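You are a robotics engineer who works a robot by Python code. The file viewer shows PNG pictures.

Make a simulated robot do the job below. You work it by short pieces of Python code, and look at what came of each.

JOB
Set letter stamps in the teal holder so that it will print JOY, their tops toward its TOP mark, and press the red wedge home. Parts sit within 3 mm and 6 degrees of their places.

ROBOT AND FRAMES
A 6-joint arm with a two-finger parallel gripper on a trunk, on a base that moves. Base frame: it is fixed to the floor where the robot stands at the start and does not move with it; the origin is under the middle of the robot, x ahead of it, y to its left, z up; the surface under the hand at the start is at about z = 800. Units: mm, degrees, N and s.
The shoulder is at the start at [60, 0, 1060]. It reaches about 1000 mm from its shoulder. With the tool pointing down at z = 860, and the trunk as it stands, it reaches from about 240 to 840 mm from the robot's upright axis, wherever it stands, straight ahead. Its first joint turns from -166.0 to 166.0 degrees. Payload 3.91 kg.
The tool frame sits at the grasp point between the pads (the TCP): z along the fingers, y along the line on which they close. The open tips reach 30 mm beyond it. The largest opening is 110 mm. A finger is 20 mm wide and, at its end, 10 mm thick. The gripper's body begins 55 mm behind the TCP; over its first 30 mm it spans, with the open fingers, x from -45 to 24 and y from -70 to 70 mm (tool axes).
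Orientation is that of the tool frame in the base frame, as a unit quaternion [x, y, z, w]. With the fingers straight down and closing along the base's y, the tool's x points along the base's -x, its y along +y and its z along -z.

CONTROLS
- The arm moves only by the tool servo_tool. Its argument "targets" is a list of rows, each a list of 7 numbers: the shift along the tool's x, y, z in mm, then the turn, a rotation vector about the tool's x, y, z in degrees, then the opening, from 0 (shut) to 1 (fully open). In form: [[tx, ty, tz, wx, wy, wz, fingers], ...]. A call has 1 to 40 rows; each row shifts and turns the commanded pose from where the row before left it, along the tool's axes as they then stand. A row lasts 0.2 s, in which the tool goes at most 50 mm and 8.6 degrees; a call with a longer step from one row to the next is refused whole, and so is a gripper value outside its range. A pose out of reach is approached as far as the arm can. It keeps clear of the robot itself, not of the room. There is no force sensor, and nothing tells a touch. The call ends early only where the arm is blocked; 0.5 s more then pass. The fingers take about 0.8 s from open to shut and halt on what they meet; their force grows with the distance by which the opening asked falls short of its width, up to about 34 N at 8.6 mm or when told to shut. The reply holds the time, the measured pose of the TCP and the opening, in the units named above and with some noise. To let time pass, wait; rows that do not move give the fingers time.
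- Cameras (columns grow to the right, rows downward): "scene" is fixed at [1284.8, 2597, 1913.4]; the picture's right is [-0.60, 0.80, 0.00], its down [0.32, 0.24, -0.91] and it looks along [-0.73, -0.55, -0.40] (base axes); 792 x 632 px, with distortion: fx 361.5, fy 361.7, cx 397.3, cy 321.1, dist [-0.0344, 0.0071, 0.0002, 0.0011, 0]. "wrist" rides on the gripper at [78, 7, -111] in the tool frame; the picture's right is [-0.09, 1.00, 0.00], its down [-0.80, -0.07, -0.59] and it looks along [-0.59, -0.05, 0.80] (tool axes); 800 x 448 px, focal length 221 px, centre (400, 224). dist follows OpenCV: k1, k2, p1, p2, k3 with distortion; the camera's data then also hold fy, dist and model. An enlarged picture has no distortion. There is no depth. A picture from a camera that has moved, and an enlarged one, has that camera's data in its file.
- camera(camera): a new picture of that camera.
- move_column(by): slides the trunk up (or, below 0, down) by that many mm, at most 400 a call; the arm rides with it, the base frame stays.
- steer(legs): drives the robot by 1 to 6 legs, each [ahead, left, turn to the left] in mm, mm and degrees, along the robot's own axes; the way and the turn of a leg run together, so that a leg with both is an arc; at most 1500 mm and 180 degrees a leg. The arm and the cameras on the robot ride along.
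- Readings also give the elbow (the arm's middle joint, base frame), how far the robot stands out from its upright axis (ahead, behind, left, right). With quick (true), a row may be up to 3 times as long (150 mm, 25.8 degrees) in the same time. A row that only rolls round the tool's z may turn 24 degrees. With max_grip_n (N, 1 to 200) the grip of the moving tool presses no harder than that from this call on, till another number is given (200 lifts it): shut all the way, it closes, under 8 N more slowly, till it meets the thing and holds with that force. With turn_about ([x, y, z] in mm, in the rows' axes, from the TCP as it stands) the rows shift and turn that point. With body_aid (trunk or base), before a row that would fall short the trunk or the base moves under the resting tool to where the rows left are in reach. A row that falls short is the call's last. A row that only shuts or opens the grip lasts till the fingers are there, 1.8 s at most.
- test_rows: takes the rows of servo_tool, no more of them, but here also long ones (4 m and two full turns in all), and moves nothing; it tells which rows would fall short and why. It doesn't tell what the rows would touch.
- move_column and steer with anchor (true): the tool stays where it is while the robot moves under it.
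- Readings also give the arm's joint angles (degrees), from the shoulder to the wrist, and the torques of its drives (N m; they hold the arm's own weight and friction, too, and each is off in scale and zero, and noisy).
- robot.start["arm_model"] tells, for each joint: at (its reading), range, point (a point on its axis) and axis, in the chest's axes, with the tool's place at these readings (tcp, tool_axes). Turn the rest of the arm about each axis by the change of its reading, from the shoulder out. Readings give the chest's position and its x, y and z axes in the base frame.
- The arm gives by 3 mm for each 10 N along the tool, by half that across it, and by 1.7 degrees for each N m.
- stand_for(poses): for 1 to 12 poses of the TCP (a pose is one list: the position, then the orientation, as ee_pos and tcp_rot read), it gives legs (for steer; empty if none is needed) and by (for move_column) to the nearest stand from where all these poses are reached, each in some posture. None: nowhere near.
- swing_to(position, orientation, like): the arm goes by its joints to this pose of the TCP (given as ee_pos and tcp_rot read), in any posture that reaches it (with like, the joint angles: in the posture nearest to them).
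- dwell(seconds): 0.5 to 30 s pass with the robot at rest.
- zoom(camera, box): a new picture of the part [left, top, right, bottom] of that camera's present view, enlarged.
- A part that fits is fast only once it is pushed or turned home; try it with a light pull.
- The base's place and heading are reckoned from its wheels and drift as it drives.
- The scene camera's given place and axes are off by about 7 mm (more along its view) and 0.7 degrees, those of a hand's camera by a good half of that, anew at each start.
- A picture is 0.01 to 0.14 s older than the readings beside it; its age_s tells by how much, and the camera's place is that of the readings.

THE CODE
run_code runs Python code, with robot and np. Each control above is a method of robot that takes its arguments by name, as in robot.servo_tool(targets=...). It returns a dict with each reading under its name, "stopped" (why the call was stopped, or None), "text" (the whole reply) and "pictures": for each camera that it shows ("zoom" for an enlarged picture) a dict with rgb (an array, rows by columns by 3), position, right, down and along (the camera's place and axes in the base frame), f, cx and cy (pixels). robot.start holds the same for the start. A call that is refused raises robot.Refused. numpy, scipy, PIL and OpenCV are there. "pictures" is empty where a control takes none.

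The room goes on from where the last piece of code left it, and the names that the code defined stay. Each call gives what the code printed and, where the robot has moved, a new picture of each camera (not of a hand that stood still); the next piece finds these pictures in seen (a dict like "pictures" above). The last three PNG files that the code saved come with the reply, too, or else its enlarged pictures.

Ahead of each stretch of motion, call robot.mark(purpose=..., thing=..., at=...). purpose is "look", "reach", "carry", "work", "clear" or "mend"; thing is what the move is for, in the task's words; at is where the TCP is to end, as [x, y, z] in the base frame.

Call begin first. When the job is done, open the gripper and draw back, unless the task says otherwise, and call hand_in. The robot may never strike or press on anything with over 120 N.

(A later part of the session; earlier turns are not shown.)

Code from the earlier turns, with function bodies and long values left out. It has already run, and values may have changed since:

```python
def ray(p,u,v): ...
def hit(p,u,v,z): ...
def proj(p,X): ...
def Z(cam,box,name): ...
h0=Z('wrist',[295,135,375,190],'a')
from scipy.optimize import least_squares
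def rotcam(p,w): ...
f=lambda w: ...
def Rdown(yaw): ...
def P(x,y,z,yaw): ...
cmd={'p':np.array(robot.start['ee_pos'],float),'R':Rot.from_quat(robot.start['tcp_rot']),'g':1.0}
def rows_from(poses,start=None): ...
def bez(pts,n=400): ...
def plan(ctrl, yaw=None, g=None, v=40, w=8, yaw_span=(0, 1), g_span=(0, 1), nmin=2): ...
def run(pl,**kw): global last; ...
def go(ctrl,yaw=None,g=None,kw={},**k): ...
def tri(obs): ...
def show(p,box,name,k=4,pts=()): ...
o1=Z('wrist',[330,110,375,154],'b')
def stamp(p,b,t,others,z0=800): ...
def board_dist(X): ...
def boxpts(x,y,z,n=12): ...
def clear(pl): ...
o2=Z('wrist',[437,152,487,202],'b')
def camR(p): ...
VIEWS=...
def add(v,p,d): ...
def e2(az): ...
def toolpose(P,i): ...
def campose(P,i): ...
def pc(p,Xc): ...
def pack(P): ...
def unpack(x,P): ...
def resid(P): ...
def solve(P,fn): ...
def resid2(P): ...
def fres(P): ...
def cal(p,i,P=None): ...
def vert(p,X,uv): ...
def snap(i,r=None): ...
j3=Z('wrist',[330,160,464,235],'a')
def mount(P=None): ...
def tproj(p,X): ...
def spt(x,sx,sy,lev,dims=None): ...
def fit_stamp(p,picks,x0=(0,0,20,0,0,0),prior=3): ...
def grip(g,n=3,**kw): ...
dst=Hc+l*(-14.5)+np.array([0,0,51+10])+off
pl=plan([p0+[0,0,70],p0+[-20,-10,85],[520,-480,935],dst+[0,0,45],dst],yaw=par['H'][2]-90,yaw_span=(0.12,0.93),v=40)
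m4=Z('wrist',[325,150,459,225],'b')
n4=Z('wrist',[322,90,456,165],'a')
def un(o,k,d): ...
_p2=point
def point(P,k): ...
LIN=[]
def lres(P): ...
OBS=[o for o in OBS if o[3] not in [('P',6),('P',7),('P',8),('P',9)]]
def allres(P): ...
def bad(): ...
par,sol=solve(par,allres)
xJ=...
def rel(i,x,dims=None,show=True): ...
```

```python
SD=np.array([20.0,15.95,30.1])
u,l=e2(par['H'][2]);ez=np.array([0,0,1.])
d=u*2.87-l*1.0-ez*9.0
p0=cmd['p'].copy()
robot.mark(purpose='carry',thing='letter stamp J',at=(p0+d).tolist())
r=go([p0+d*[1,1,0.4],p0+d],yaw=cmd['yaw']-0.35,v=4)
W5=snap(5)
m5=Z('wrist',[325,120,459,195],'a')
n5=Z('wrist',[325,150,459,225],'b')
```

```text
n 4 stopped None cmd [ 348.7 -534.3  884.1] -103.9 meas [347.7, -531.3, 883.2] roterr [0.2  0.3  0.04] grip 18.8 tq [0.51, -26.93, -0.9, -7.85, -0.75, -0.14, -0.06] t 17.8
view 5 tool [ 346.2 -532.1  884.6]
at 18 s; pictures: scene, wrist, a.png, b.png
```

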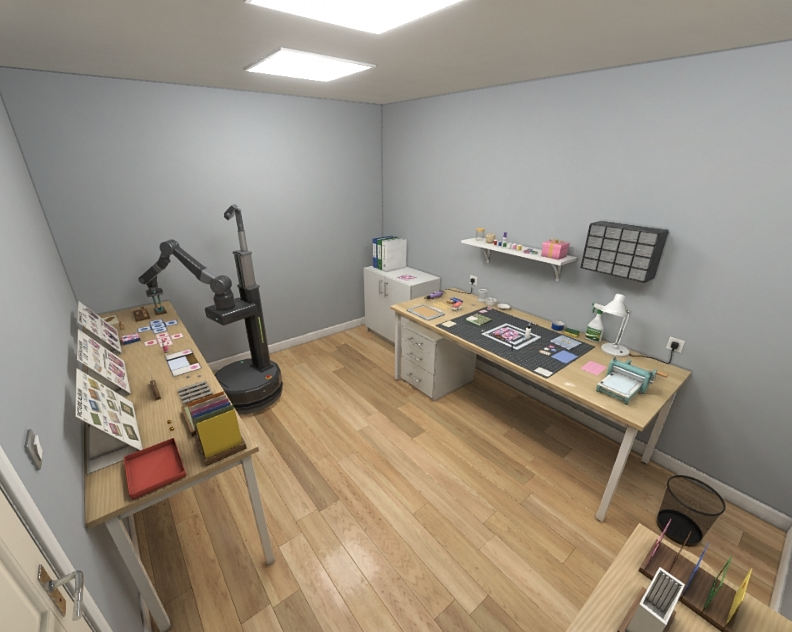

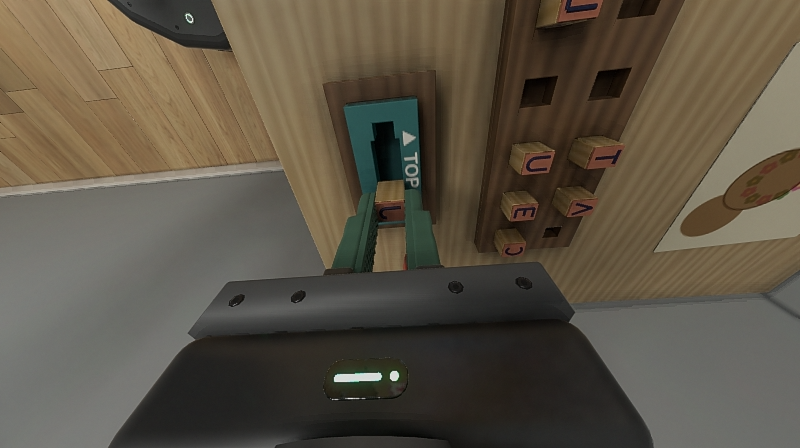

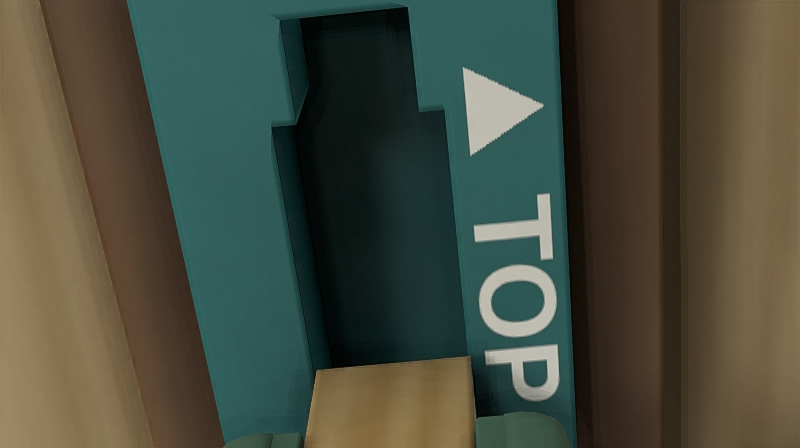

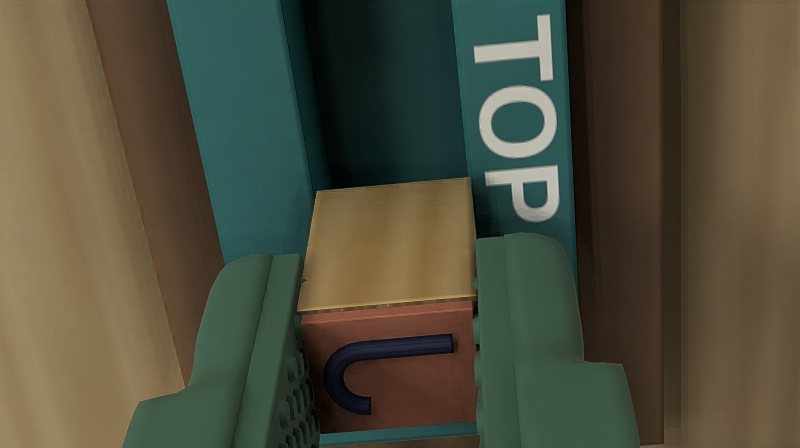

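```python
from scipy.ndimage import map_coordinates, gaussian_filter
def edgepts(p,A,B,fr,k=4,sig=0.8):
    im=p.setdefault('_s',None)
    if im is None: im=p['_s']=gaussian_filter(np.sqrt(p['rgb'].astype(float)),(sig,sig,0))
    d=(B-A);L=np.linalg.norm(d);d=d/L;n=np.array([-d[1],d[0]]);out=[]
    ss=np.arange(-k,k+.01,0.25);aa=np.linspace(-3,3,7)
    for f_ in fr:
        c=A+(B-A)*f_
        if not(8<c[0]<792 and 8<c[1]<440):continue
        G=c+ss[:,None,None]*n+aa[None,:,None]*d
        v=np.stack([map_coordinates(im[...,ch],[G[...,1]-.5,G[...,0]-.5],order=1).mean(1) for ch in range(3)],1)
        g=np.linalg.norm(v[4:]-v[:-4],axis=1);j=g.argmax()
        if j in(0,len(g)-1):continue
        w=np.clip(g-0.6*g[j],0,None)*(abs(np.arange(len(g))-j)<6);out.append((c+n*(w@ss[2:-2])/w.sum(),g[j]))
    return out
def hpt(a,b,z=0):
    u,l=e2(par['H'][2]);return np.r_[par['H'][:2],par['H'][3]+z]+u*a+l*b
def hedges(lmin):
    a,b0,b1=par['Hp'];w,b2=par['Hw'];ca,cb=par['Hc']
    E={'pl':((-a,b1-1),(-a,lmin)),'pr':((a,b1-1),(a,lmin)),'sl':((-w,b2-1),(-w,b1+1)),'sr':((w,b2-1),(w,b1+1)),'se':((-w+2,b2),(w-1,b2)),'shl':((-a+.9,b1),(-w-.9,b1)),'shr':((a-.9,b1),(w+.9,b1)),
       'ol':((-ca,cb-2),(-ca,max(lmin,0))),'or':((ca,cb-2),(ca,max(lmin,0)))}
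    return E
def track(i,pics,lmin=-4,skip=(),ks=(10,5,3),name='a',E=None,box=None,k=2):
    E={n:e for n,e in (hedges(lmin) if E is None else E).items() if n not in skip};key='v%d'%i
    for kk in ks:
        t,R=campose(par,i);D=[]
        for p in pics:
            for n,(a,b) in E.items():
                A=pc(p,R.inv().apply(hpt(*a)-t));B=pc(p,R.inv().apply(hpt(*b)-t));m=int(np.clip(np.linalg.norm(A-B)/14,2,14))
                for uv,g in edgepts(p,A,B,np.linspace(0,1,m),kk):D.append((p,n,uv))
        def f(x):
            P=dict(par);P[key]=x;t,R=campose(P,i);Ri=R.inv().as_matrix();r=[]
            for p,n,uv in D:
                A=pc(p,Ri@(hpt(*E[n][0])-t));B=pc(p,Ri@(hpt(*E[n][1])-t));d=(B-A)/np.linalg.norm(B-A);r.append(d[0]*(uv-A)[1]-d[1]*(uv-A)[0])
            return np.r_[np.array(r)/0.8,x/[1,1,1,.07,.07,.1]]
        s_=least_squares(f,par[key],loss='cauchy');par[key]=s_.x
    print('v',s_.x.round(2),{n:(round(float(np.median([r for r,q in zip(s_.fun*0.8,D) if q[1]==n])),1),sum(q[1]==n for q in D)) for n in E if any(q[1]==n for q in D)})
    p=pics[0];show(p,box or (200,0,600,448),name,k=k,pts=[q[2]-.5 for q in D if q[0] is p])
track(5,[m5],lmin=-3,ks=(6,4,3))
xJ[3]=0.05;xJ[5]=-0.2
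xJ=fit_stamp(m4,un((270,130),4,{(1,-1,0):(187,245),(1,1,0):(803,187),(1,-1,1):(109,727),(1,1,1):(825,665)}),x0=xJ,prior=0.2)
o=rel(5,xJ)
show(m5,(290,320,500,400),'b',k=5)
```

```text
v [-0.55 -0.3  -0.36 -0.    0.01 -0.04] {'pl': (-0.1, 14), 'pr': (0.2, 14), 'sl': (0.1, 6), 'sr': (0.2, 6), 'se': (0.2, 6), 'shl': (-0.2, 2), 'shr': (0.5, 2), 'ol': (-0.0, 11), 'or': (-0.3, 10)}
stamp in tool [ 0.15  0.08 18.88  0.04  0.41 -0.41] res 0.27
(1, -1, 0) [-9.35 -5.26  2.25]
(1, 1, 0) [10.65 -5.26  2.13]
(-1, -1, 0) [ -9.35 -21.21   2.11]
(-1, 1, 0) [ 10.65 -21.21   1.99]
(0, 0, 0) [  0.65 -13.23   2.12]
(0, 0, 1) [  0.83 -13.51  32.22]
at 18 s; pictures: a.png, b.png
```

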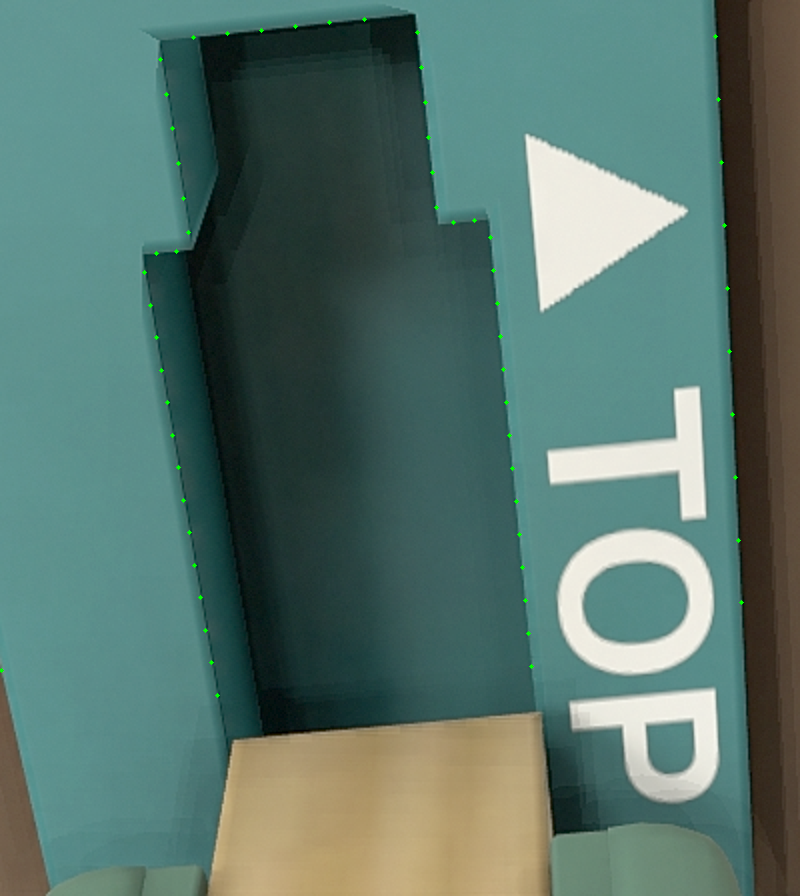

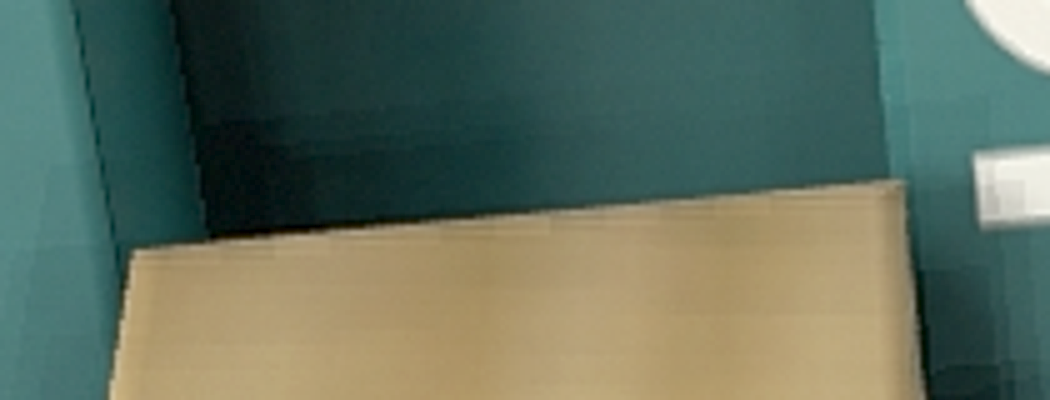

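```python
d=-u*0.65-l*1.0-ez*1.2
p0=cmd['p'].copy()
r=go([p0+d],v=4)
def meas(i,x,lmin=-3,box=[325,120,459,195],dims=None,**k):
    snap(i);m=Z('wrist',box,'c');VIEWS[i]['m']=m
    par['v%d'%i]=par['v%d'%(i-1)].copy() if 'v%d'%(i-1) in par else np.zeros(6)
    track(i,[m],lmin=lmin,**k);return rel(i,x,dims)
o=meas(6,xJ,ks=(8,4,3))
show(VIEWS[6]['m'],(290,320,500,400),'b',k=5)
```

```text
n 2 stopped None cmd [ 347.8 -535.1  882.9] -103.9 meas [344.9, -531.9, 883.4] roterr [0.2  0.3  0.04] grip 18.8 tq [0.93, -27.03, -0.89, -7.7, -0.75, 0.06, -0.09] t 18.4
view 6 tool [ 344.6 -532.4  883.8]
v [-0.65 -0.28 -0.34 -0.    0.01 -0.01] {'pl': (-0.1, 14), 'pr': (0.1, 14), 'sl': (0.1, 6), 'sr': (0.1, 6), 'se': (0.4, 2), 'shl': (-0.1, 2), 'shr': (0.3, 2), 'ol': (0.0, 11), 'or': (-0.2, 10)}
(1, -1, 0) [-10.93  -5.99   1.48]
(1, 1, 0) [ 9.07 -5.98  1.34]
(-1, -1, 0) [-10.93 -21.94   1.35]
(-1, 1, 0) [  9.07 -21.93   1.21]
(0, 0, 0) [ -0.93 -13.96   1.34]
(0, 0, 1) [ -0.72 -14.2   31.44]
at 18 s; pictures: scene, wrist, c.png, a.png, b.png
```

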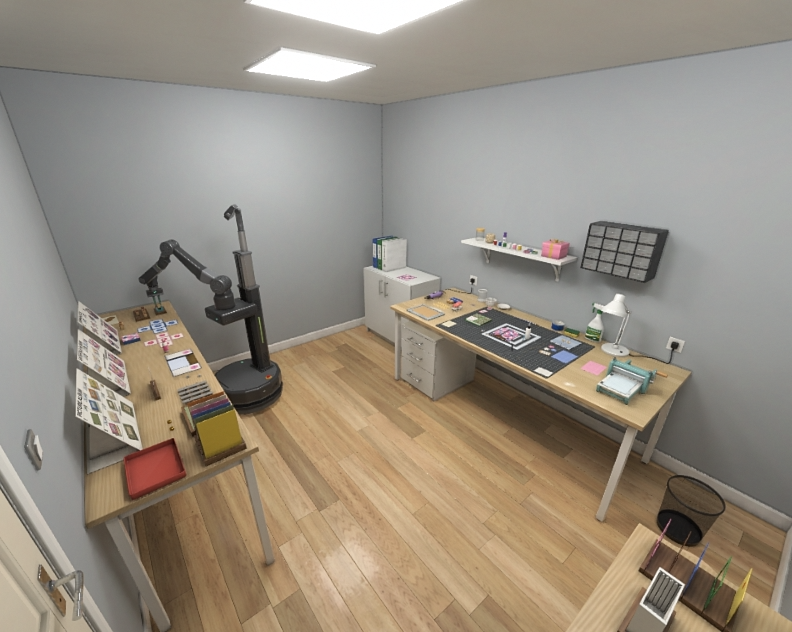

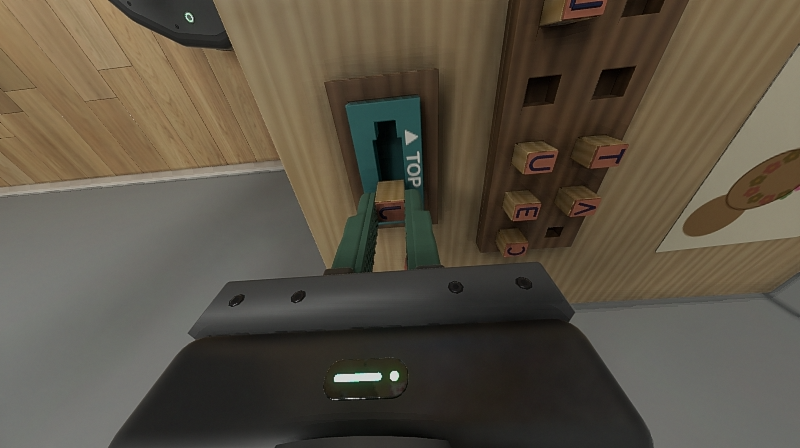

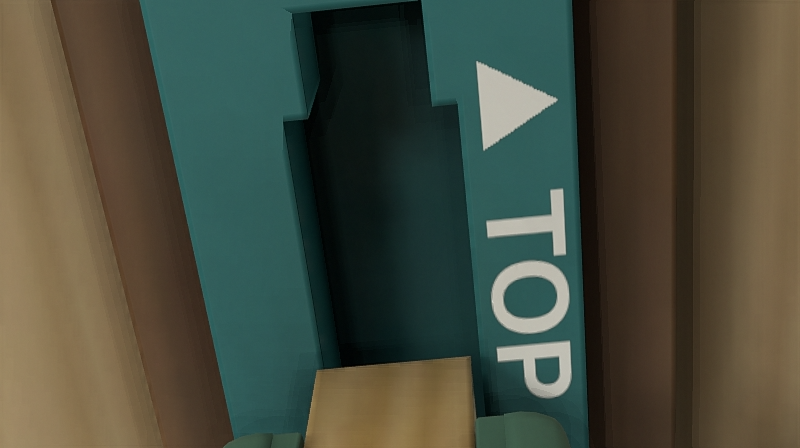

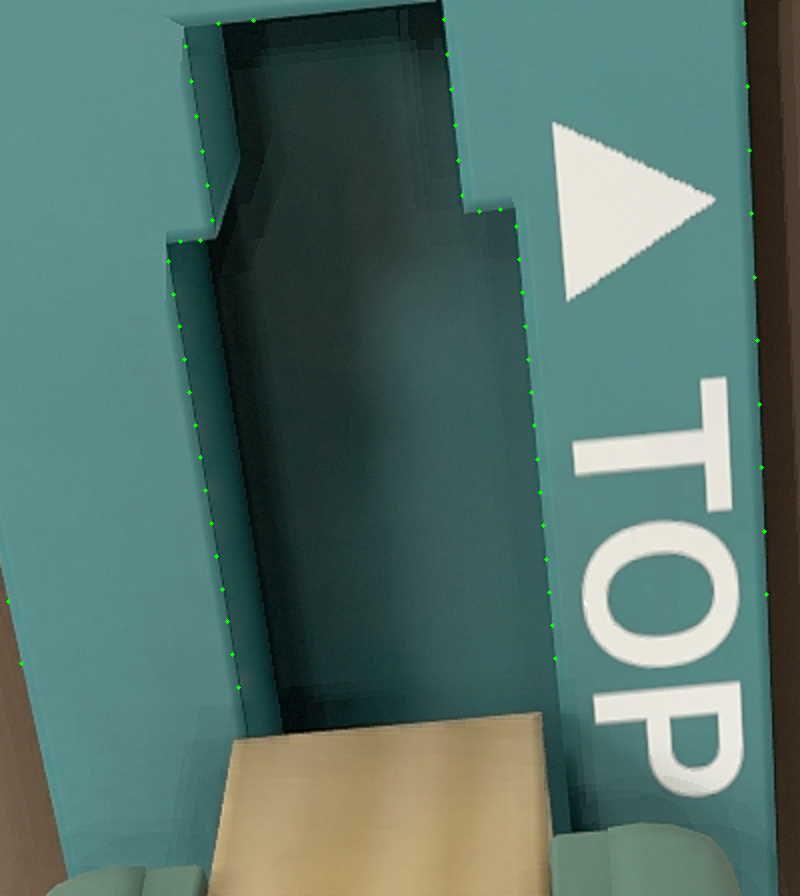

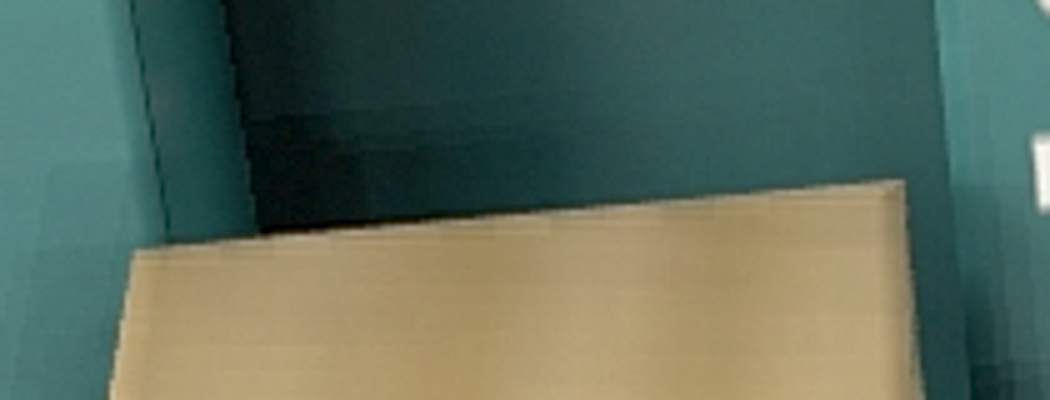

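```python
p0=cmd['p'].copy();y=cmd['yaw']
r=run([(p0+u*0.3-ez*0.3,y,0),(p0+u*0.3-ez*1.3,y,0),(p0+u*0.3-ez*3.0,y,0)])
o=meas(7,xJ,ks=(8,4,3),box=[325,123,459,198])
show(VIEWS[7]['m'],(290,300,500,400),'b',k=5)
```

```text
n 3 stopped None cmd [ 348.1 -535.1  879.9] -103.9 meas [347.7, -534.1, 880.0] roterr [ 0.2   0.3  -0.12] grip 18.8 tq [1.2, -27.36, -1.18, -7.47, -0.64, -0.36, -0.13] t 19.2
view 7 tool [ 345.4 -534.6  880.9]
v [-0.61  0.09 -0.07  0.    0.01 -0.01] {'pl': (-0.1, 14), 'pr': (0.2, 14), 'sl': (0.0, 5), 'sr': (0.2, 4), 'shl': (0.1, 2), 'shr': (0.1, 2), 'ol': (-0.0, 10), 'or': (-0.2, 9)}
(1, -1, 0) [-9.75 -7.61 -1.08]
(1, 1, 0) [10.25 -7.59 -1.25]
(-1, -1, 0) [ -9.73 -23.56  -1.22]
(-1, 1, 0) [ 10.27 -23.54  -1.39]
(0, 0, 0) [  0.26 -15.58  -1.23]
(0, 0, 1) [  0.52 -15.84  28.86]
at 19 s; pictures: scene, wrist, c.png, a.png, b.png
```

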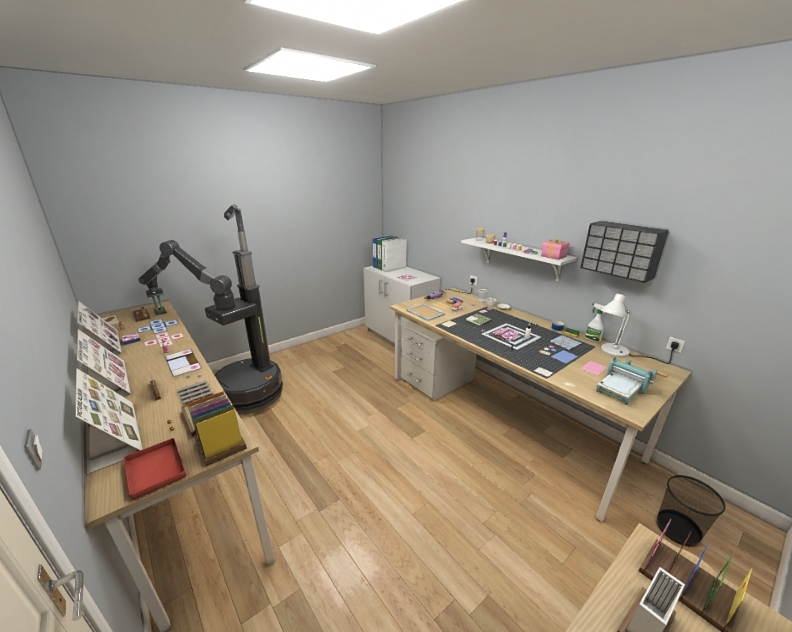

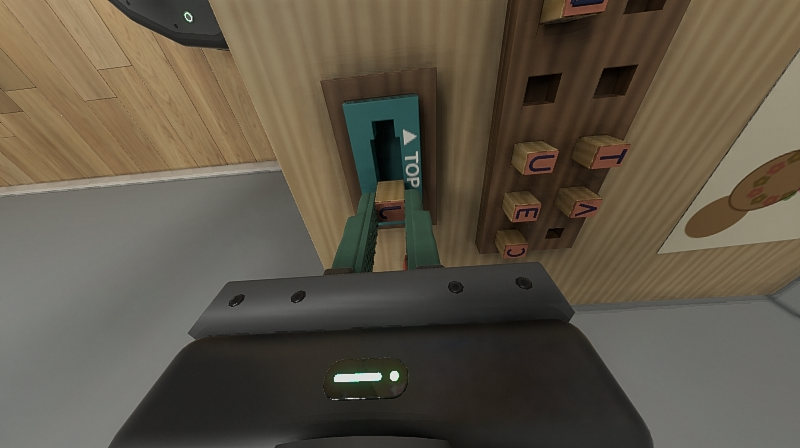

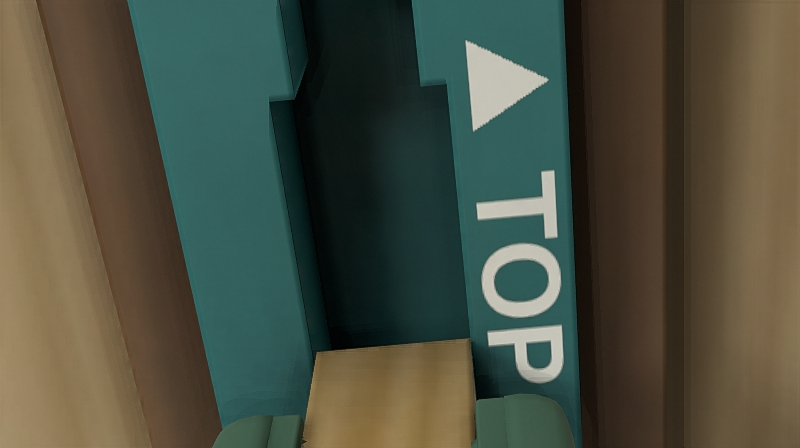

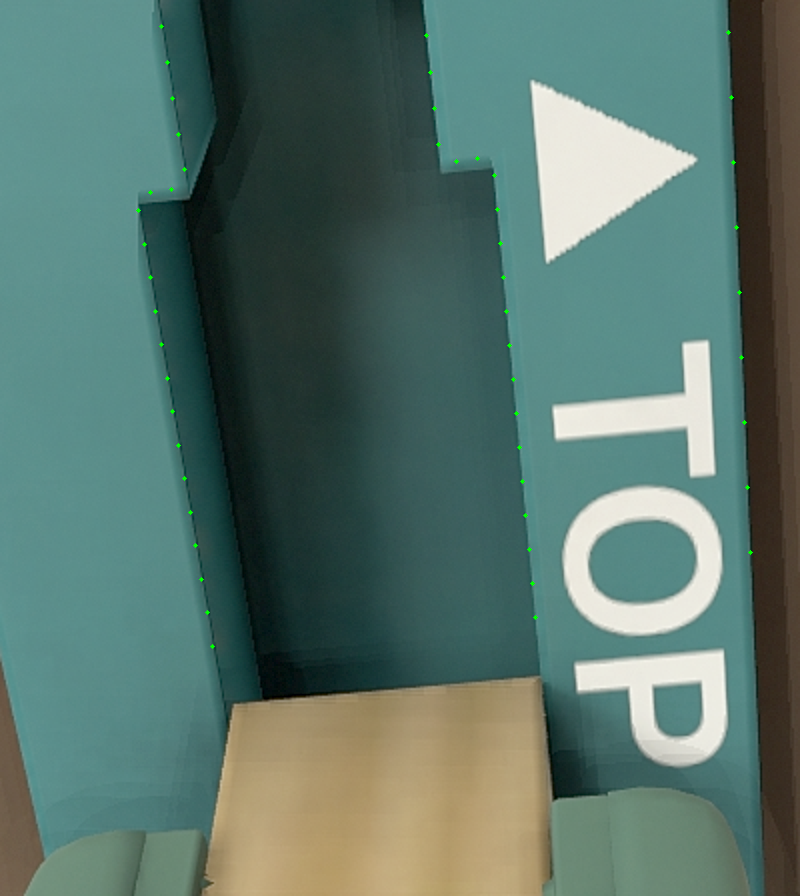

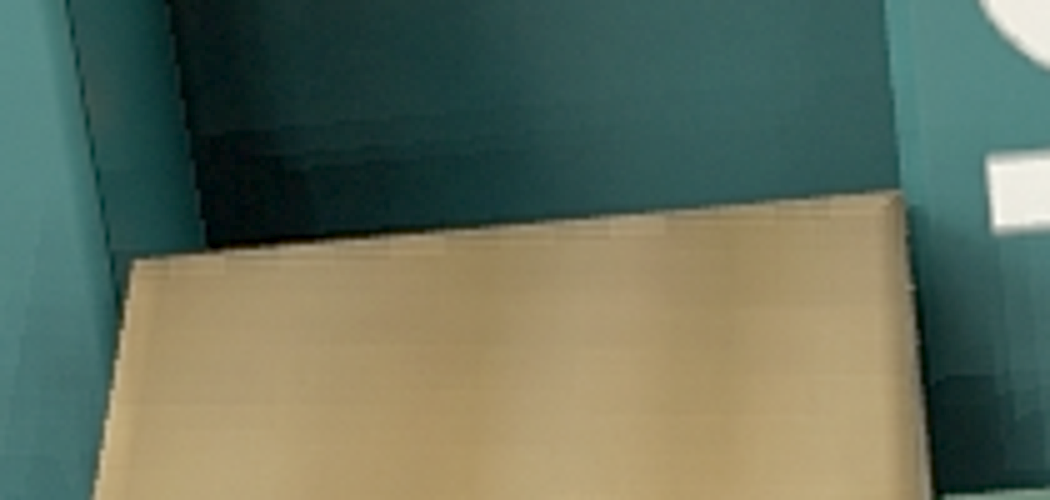

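```python
p0=cmd['p'].copy()
d=-ez*15.3-u*0.15
r=go([p0+d*0.5,p0+d,p0+d-l*1.6],v=3.5)
snap(8);m=Z('wrist',[322,130,456,205],'c');VIEWS[8]['m']=m;par['v8']=par['v7'].copy()
track(8,[m],lmin=0,ks=(10,7,3));o=rel(8,xJ)
k8=Z('wrist',[325,150,459,225],'b')
```

```text
n 6 stopped None cmd [ 347.6 -536.7  864.6] -103.9 meas [346.3, -534.9, 864.3] roterr [0.11 0.23 0.04] grip 18.8 tq [-0.04, -27.78, -0.68, -7.45, -0.64, -0.17, -0.07] t 20.7
view 8 tool [ 345.6 -534.8  864.6]
v [-1.09 -0.4   0.39  0.    0.01 -0.06] {'pl': (-0.2, 14), 'pr': (0.1, 14), 'sl': (0.0, 5), 'sr': (0.2, 4), 'shl': (0.1, 2), 'shr': (0.1, 2), 'ol': (0.0, 10), 'or': (-0.3, 8)}
(1, -1, 0) [ -9.84  -8.34 -17.  ]
(1, 1, 0) [ 10.16  -8.31 -17.14]
(-1, -1, 0) [ -9.82 -24.28 -17.14]
(-1, 1, 0) [ 10.18 -24.26 -17.27]
(0, 0, 0) [  0.17 -16.3  -17.14]
(0, 0, 1) [  0.38 -16.54  12.96]
at 21 s; pictures: scene, wrist, c.png, a.png, b.png
```

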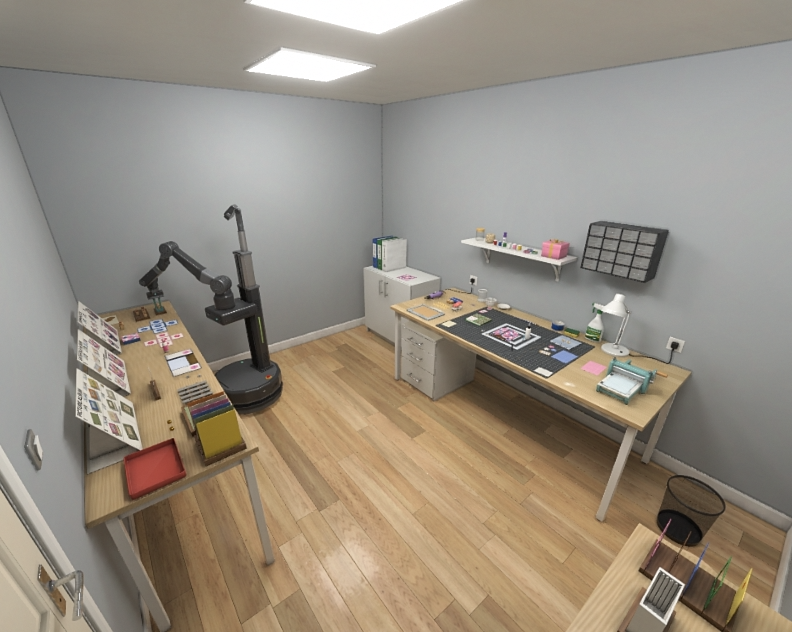

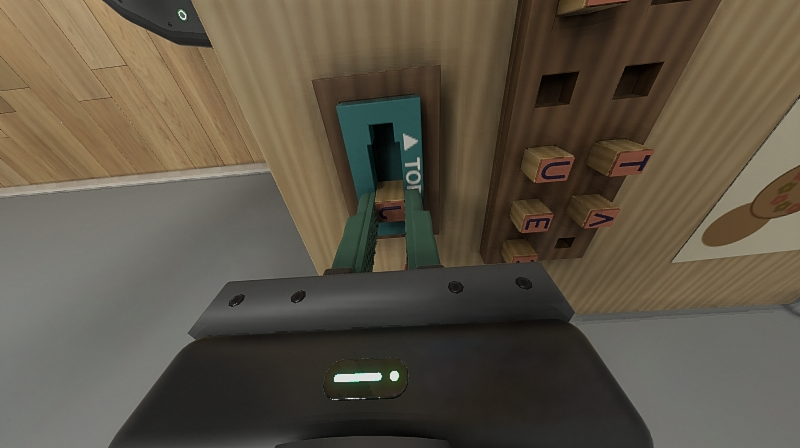

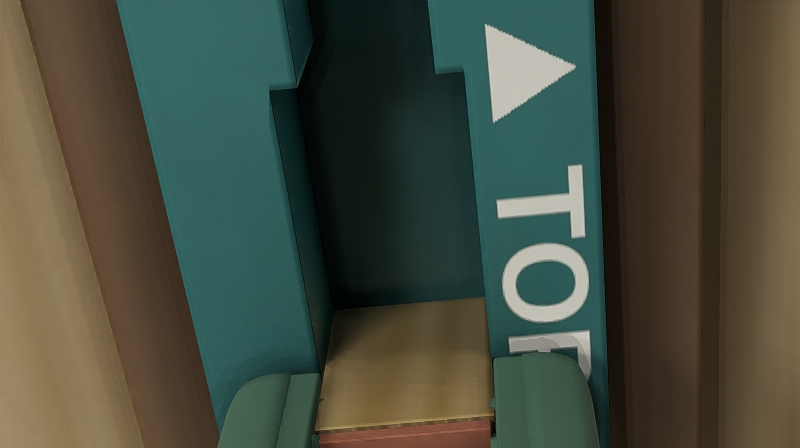

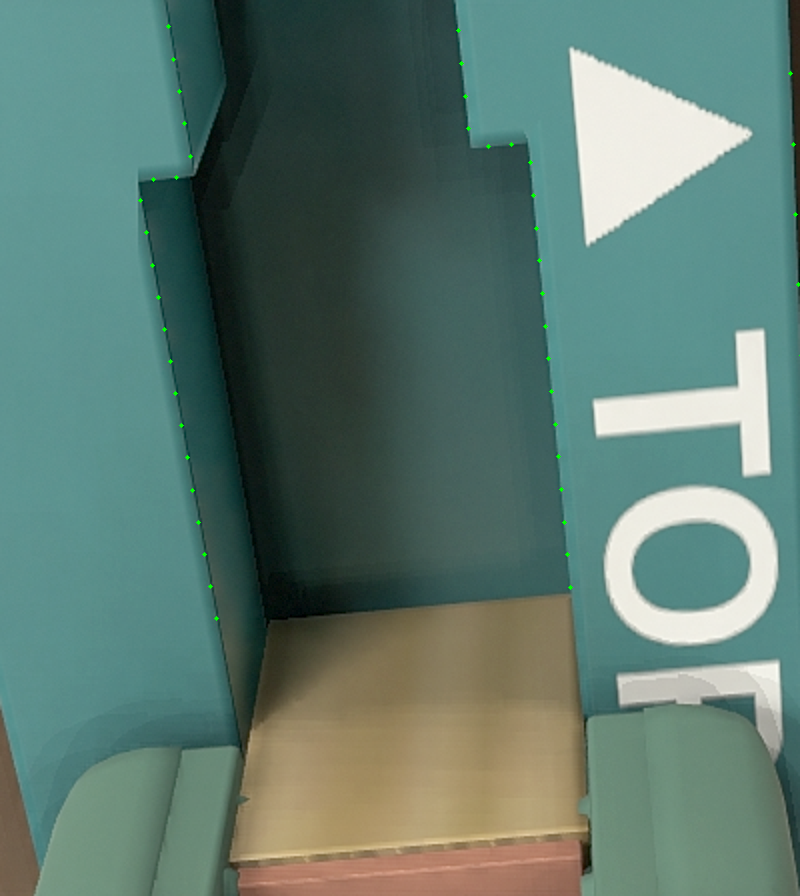

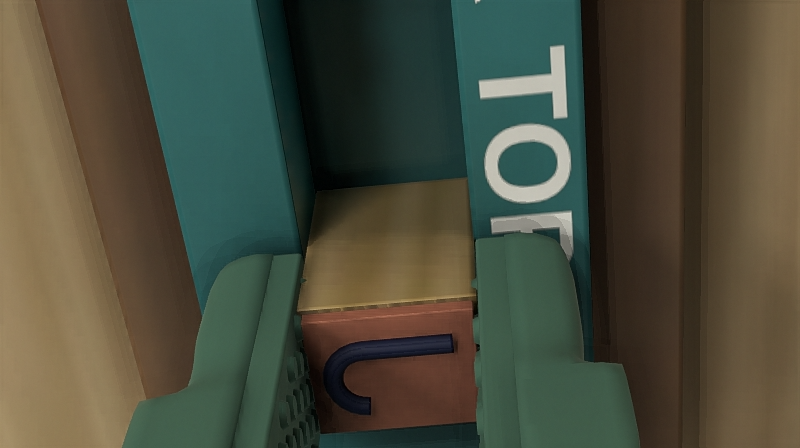

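```python
A,e=tri([(cal(o1,1),(367,207)),(cal(o2,2),(465,336))]);B,e2_=tri([(cal(o1,1),(398,326)),(cal(o2,2),(362,293))])
uo,lo=e2(par['O'][2]);c=np.r_[par['O'][:2],par['z0']]
print([( ((X-c)@uo).round(2),((X-c)@lo).round(2),(X-c)[2].round(2)) for X in (A,B)],e,e2_)
robot.mark(purpose='clear',thing='letter stamp J',at=(cmd['p']+[0,0,30]).tolist())
r=grip(34/110,n=1)
off=np.array([3.3,-1.2,-0.8])
gO=np.r_[par['O'][:2],799.5+30.1+20]+off
hov=gO+[-3,0,24]
p0=cmd['p'].copy()
pl=plan([p0+[0,0,70],p0+[20,10,70],[520,-450,915],hov+[-40,-10,50],hov+[-5,0,30],hov],yaw=par['O'][2]-90,yaw_span=(0.15,0.9),v=42)
print(clear([(q-off,y,g) for q,y,g in pl]),clear([(gO-off,par['O'][2]-90,0)]));print(np.array([q for q,y,g in pl]).round().tolist())
k9=Z('wrist',[325,150,459,225],'b')
```

```text
[(np.float64(0.01), np.float64(5.29), np.float64(32.87)), (np.float64(-0.12), np.float64(-4.93), np.float64(32.44))] [0.19, 0.19] [0.19, 0.19]
n 1 stopped None cmd [ 347.6 -536.7  864.6] -103.9 meas [346.3, -534.9, 864.5] roterr [-0.23  0.11 -0.12] grip 34.1 tq [0.72, -27.59, -0.96, -6.59, -0.73, -0.05, -0.05] t 21.5
[333, 339, 334, 301, 262, 224, 186, 149, 111, 75, 46, 29, 25] [10]
[[348.0, -537.0, 871.0], [350.0, -536.0, 889.0], [367.0, -527.0, 912.0], [402.0, -509.0, 921.0], [438.0, -491.0, 923.0], [475.0, -472.0, 922.0], [511.0, -454.0, 920.0], [547.0, -436.0, 917.0], [584.0, -418.0, 913.0], [620.0, -402.0, 905.0], [646.0, -390.0, 893.0], [657.0, -387.0, 879.0], [659.0, -387.0, 873.0]]
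at 22 s; pictures: scene, wrist, b.png
```

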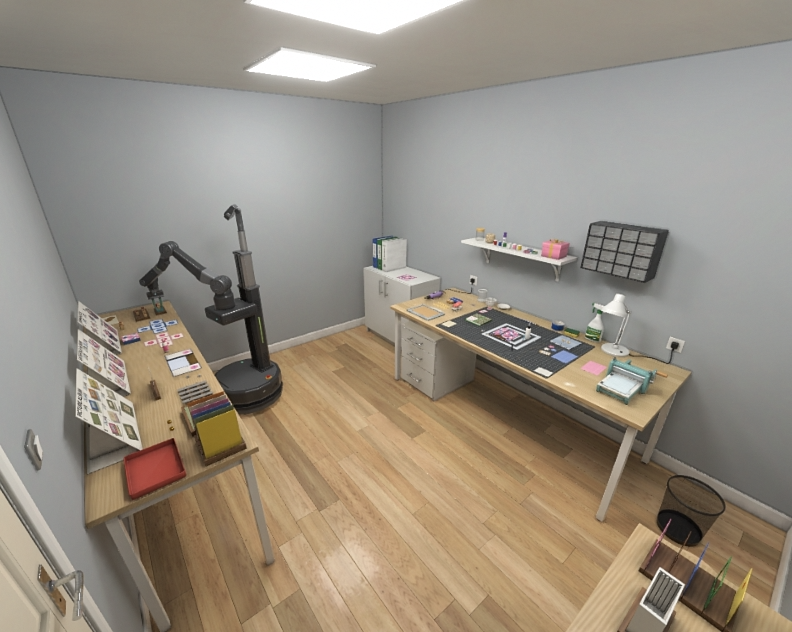

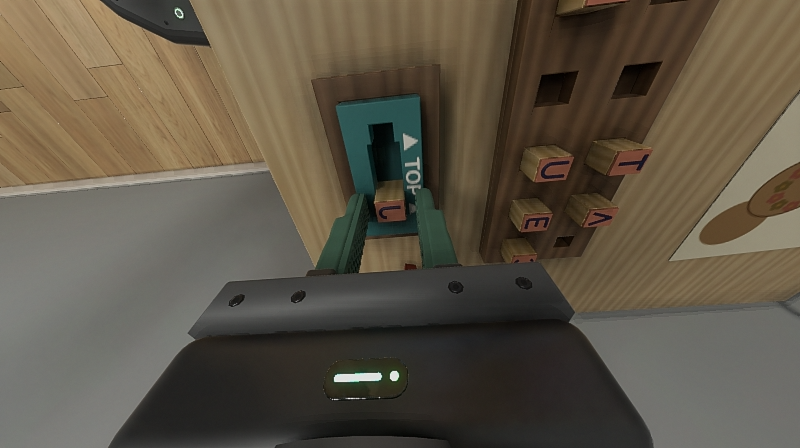

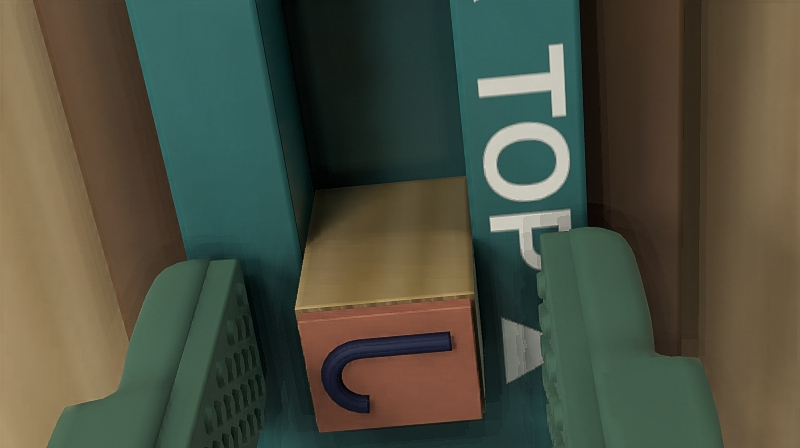

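```python
yO=par['O'][2]-90
gO=np.r_[par['O'][:2],799.5+30.1+20.3]+off+Rdown(yO).apply([3.5,0,0])
def chain(*segs):
    # several Bezier pieces joined into one polyline, run under one speed profile
    pts=[cmd['p']];C=[]
    for s_ in segs:
        c=bez([pts[-1]]+list(s_),200);C.append(c);pts.append(c[-1])
    return np.vstack(C)
def plan2(C,yaw=None,g=None,v=42,w=8,yaw_span=(0.1,0.9),g_span=(0.1,0.9),v0=8,v1=4,acc=9):
    yaw=cmd['yaw'] if yaw is None else yaw; g=cmd['g'] if g is None else g
    L=np.r_[0,np.cumsum(np.linalg.norm(np.diff(C,axis=0),axis=1))];T=L[-1]
    dy=abs(yaw-cmd['yaw'])
    if dy>1e-6:v=min(v,w*T*(yaw_span[1]-yaw_span[0])/dy)
    sg=np.linspace(0,T,2000);vv=np.minimum(v,np.minimum(np.sqrt(v0**2+2*acc*sg),np.sqrt(v1**2+2*acc*0.6*(T-sg))))
    tt=np.r_[0,np.cumsum(np.diff(sg)/vv[1:])];n=int(np.ceil(tt[-1]));S=np.interp(np.arange(1,n+1)/n*tt[-1],tt,sg)
    Q=np.stack([np.interp(S,L,C[:,k]) for k in range(3)],1);s_=S/T
    Y=cmd['yaw']+(yaw-cmd['yaw'])*np.clip((s_-yaw_span[0])/(yaw_span[1]-yaw_span[0]),0,1)
    G=cmd['g']+(g-cmd['g'])*np.clip((s_-g_span[0])/(g_span[1]-g_span[0]),0,1)
    return list(zip(Q,Y,G))
p0=cmd['p'].copy();Zv=lambda h:np.array([0,0,h*1.0])
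C=chain([p0+Zv(18)],[p0+Zv(70),gO+[-30,0,85],gO+Zv(24)],[gO])
pl=plan2(C,yaw=yO)
print(clear([(q-off,y,g) for q,y,g in pl]));print(np.array([q for q,y,g in pl]).round().tolist())
assert min(clear([(q-off,y,g) for q,y,g in pl]))>7
robot.mark(purpose='reach',thing='letter stamp O',at=gO.tolist())
r=run(pl)
snap(9);o9=Z('wrist',[325,150,459,225],'a')
```

```text
[336, 338, 321, 290, 252, 215, 178, 140, 106, 77, 52, 32, 19, 14, 11]
[[348.0, -537.0, 877.0], [354.0, -533.0, 895.0], [377.0, -521.0, 907.0], [410.0, -504.0, 915.0], [446.0, -485.0, 919.0], [482.0, -466.0, 920.0], [518.0, -447.0, 919.0], [555.0, -429.0, 916.0], [588.0, -413.0, 910.0], [616.0, -400.0, 903.0], [639.0, -390.0, 894.0], [656.0, -384.0, 881.0], [662.0, -383.0, 867.0], [662.0, -383.0, 855.0], [662.0, -383.0, 849.0]]
n 15 stopped None cmd [ 661.8 -383.2  849.1] -87.2 meas [663.2, -382.8, 847.5] roterr [ 0.32  0.17 -0.08] grip 34.1 tq [0.45, -32.36, -0.83, -8.04, -0.9, -0.11, -0.05] t 24.9
view 9 tool [ 661.6 -382.   848.6]
at 25 s; pictures: scene, wrist, a.png
```

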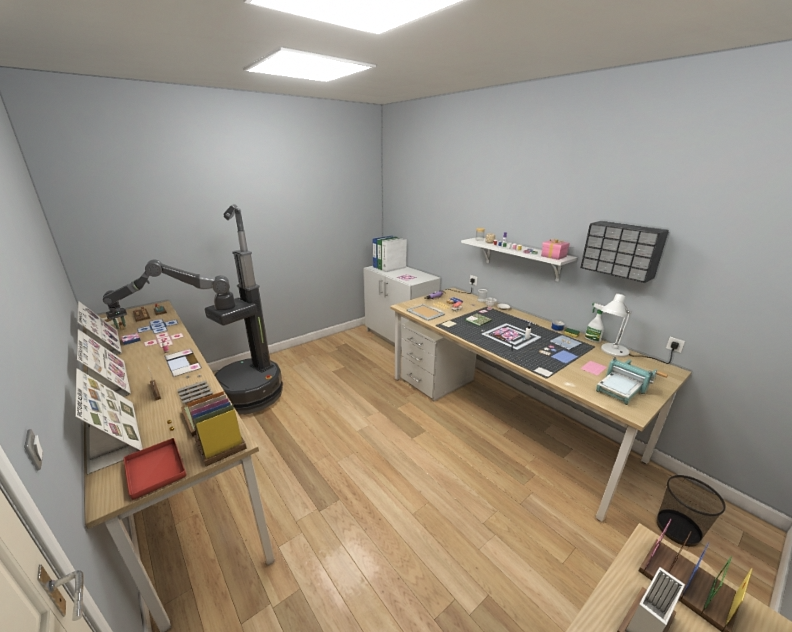

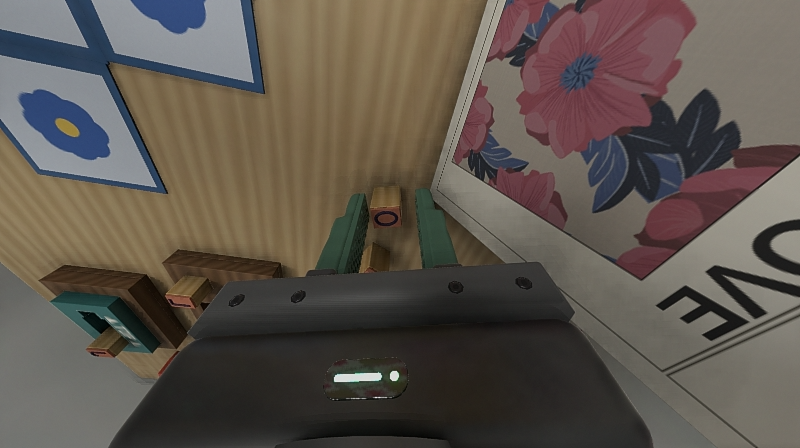

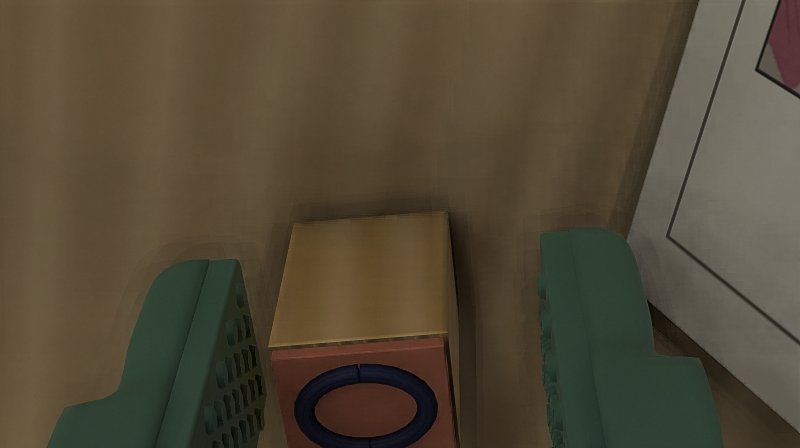

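```python
def auto_stamp(p,x0,dims=None,name='b',prior=0.25,edges=None,ks=(8,4,2.5),xr=None,box=(250,150,530,400)):
    x=np.array(x0,float);xr=np.array(x0[3:6] if xr is None else xr,float)
    E=edges or [((1,-1,0),(1,1,0),.08,.92),((1,-1,0),(1,-1,1),.08,.5),((1,1,0),(1,1,1),.08,.4),((1,-1,1),(1,1,1),.12,.88)]
    for kk in ks:
        D=[]
        for a,b,f0,f1 in E:
            A=tproj(p,spt(x,*a,dims=dims));B=tproj(p,spt(x,*b,dims=dims))
            for uv,g in edgepts(p,A,B,np.linspace(f0,f1,8),kk):D.append((a,b,uv))
        def f(x):
            r=[]
            for a,b,uv in D:
                A=tproj(p,spt(x,*a,dims=dims));B=tproj(p,spt(x,*b,dims=dims));d=(B-A)/np.linalg.norm(B-A);r.append(d[0]*(uv-A)[1]-d[1]*(uv-A)[0])
            return np.r_[np.array(r)/0.8,(x[3:6]-xr)/[prior,prior,0.5]]
        s_=least_squares(f,x,loss='cauchy');x=s_.x
    print('stamp',x.round(2),'rms',np.sqrt(np.mean(s_.fun**2)).round(2));show(p,box,name,k=3,pts=[q[2]-.5 for q in D]);return x
xO=fit_stamp(o9,{(1,-1,0):(294,224),(1,1,0):(447,211),(1,-1,1):(269,347),(1,1,1):(447,332)},prior=0.3)
xO=auto_stamp(o9,xO,ks=(3,2.5))
```

```text
stamp in tool [-3.29 -3.5  17.37 -0.16 -0.1  -0.25] res 0.52
stamp [-2.98 -3.51 16.74 -0.28  0.   -0.23] rms 0.46
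at 25 s; pictures: b.png
```

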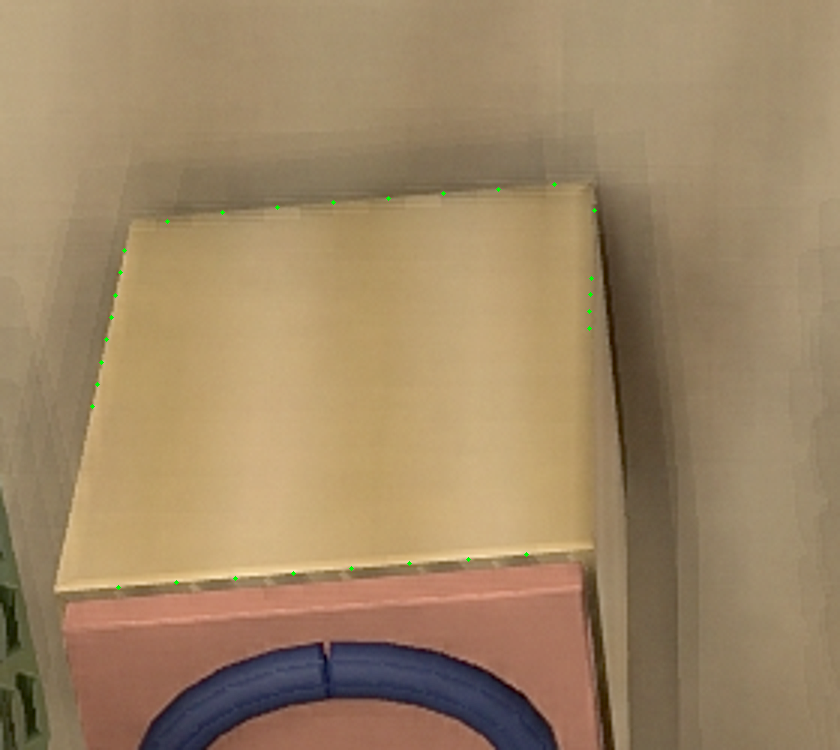

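```python
p0=cmd['p'].copy();d=Rdown(cmd['yaw']).apply([0.4,-3.0,-2.8]);y=cmd['yaw']-0.0
r=run([(p0+d*0.6,y,cmd['g']),(p0+d,y,cmd['g']),(p0+d,y,0)])
snap(10);o10=Z('wrist',[325,155,459,230],'a')
xO=auto_stamp(o10,[-3.4,0,20,0,0,0],ks=(10,5,2.5))
```

```text
n 3 stopped None cmd [ 658.8 -383.   851.9] -87.2 meas [659.2, -383.0, 852.0] roterr [-0.08  0.08 -0.16] grip 18.7 tq [0.61, -31.76, -0.59, -7.94, -0.74, -0.12, -0.03] t 26.1
view 10 tool [ 658.7 -383.   852.6]
stamp [-2.42  0.18 19.4   0.41  0.11 -0.1 ] rms 0.37
at 26 s; pictures: scene, wrist, a.png, b.png
```

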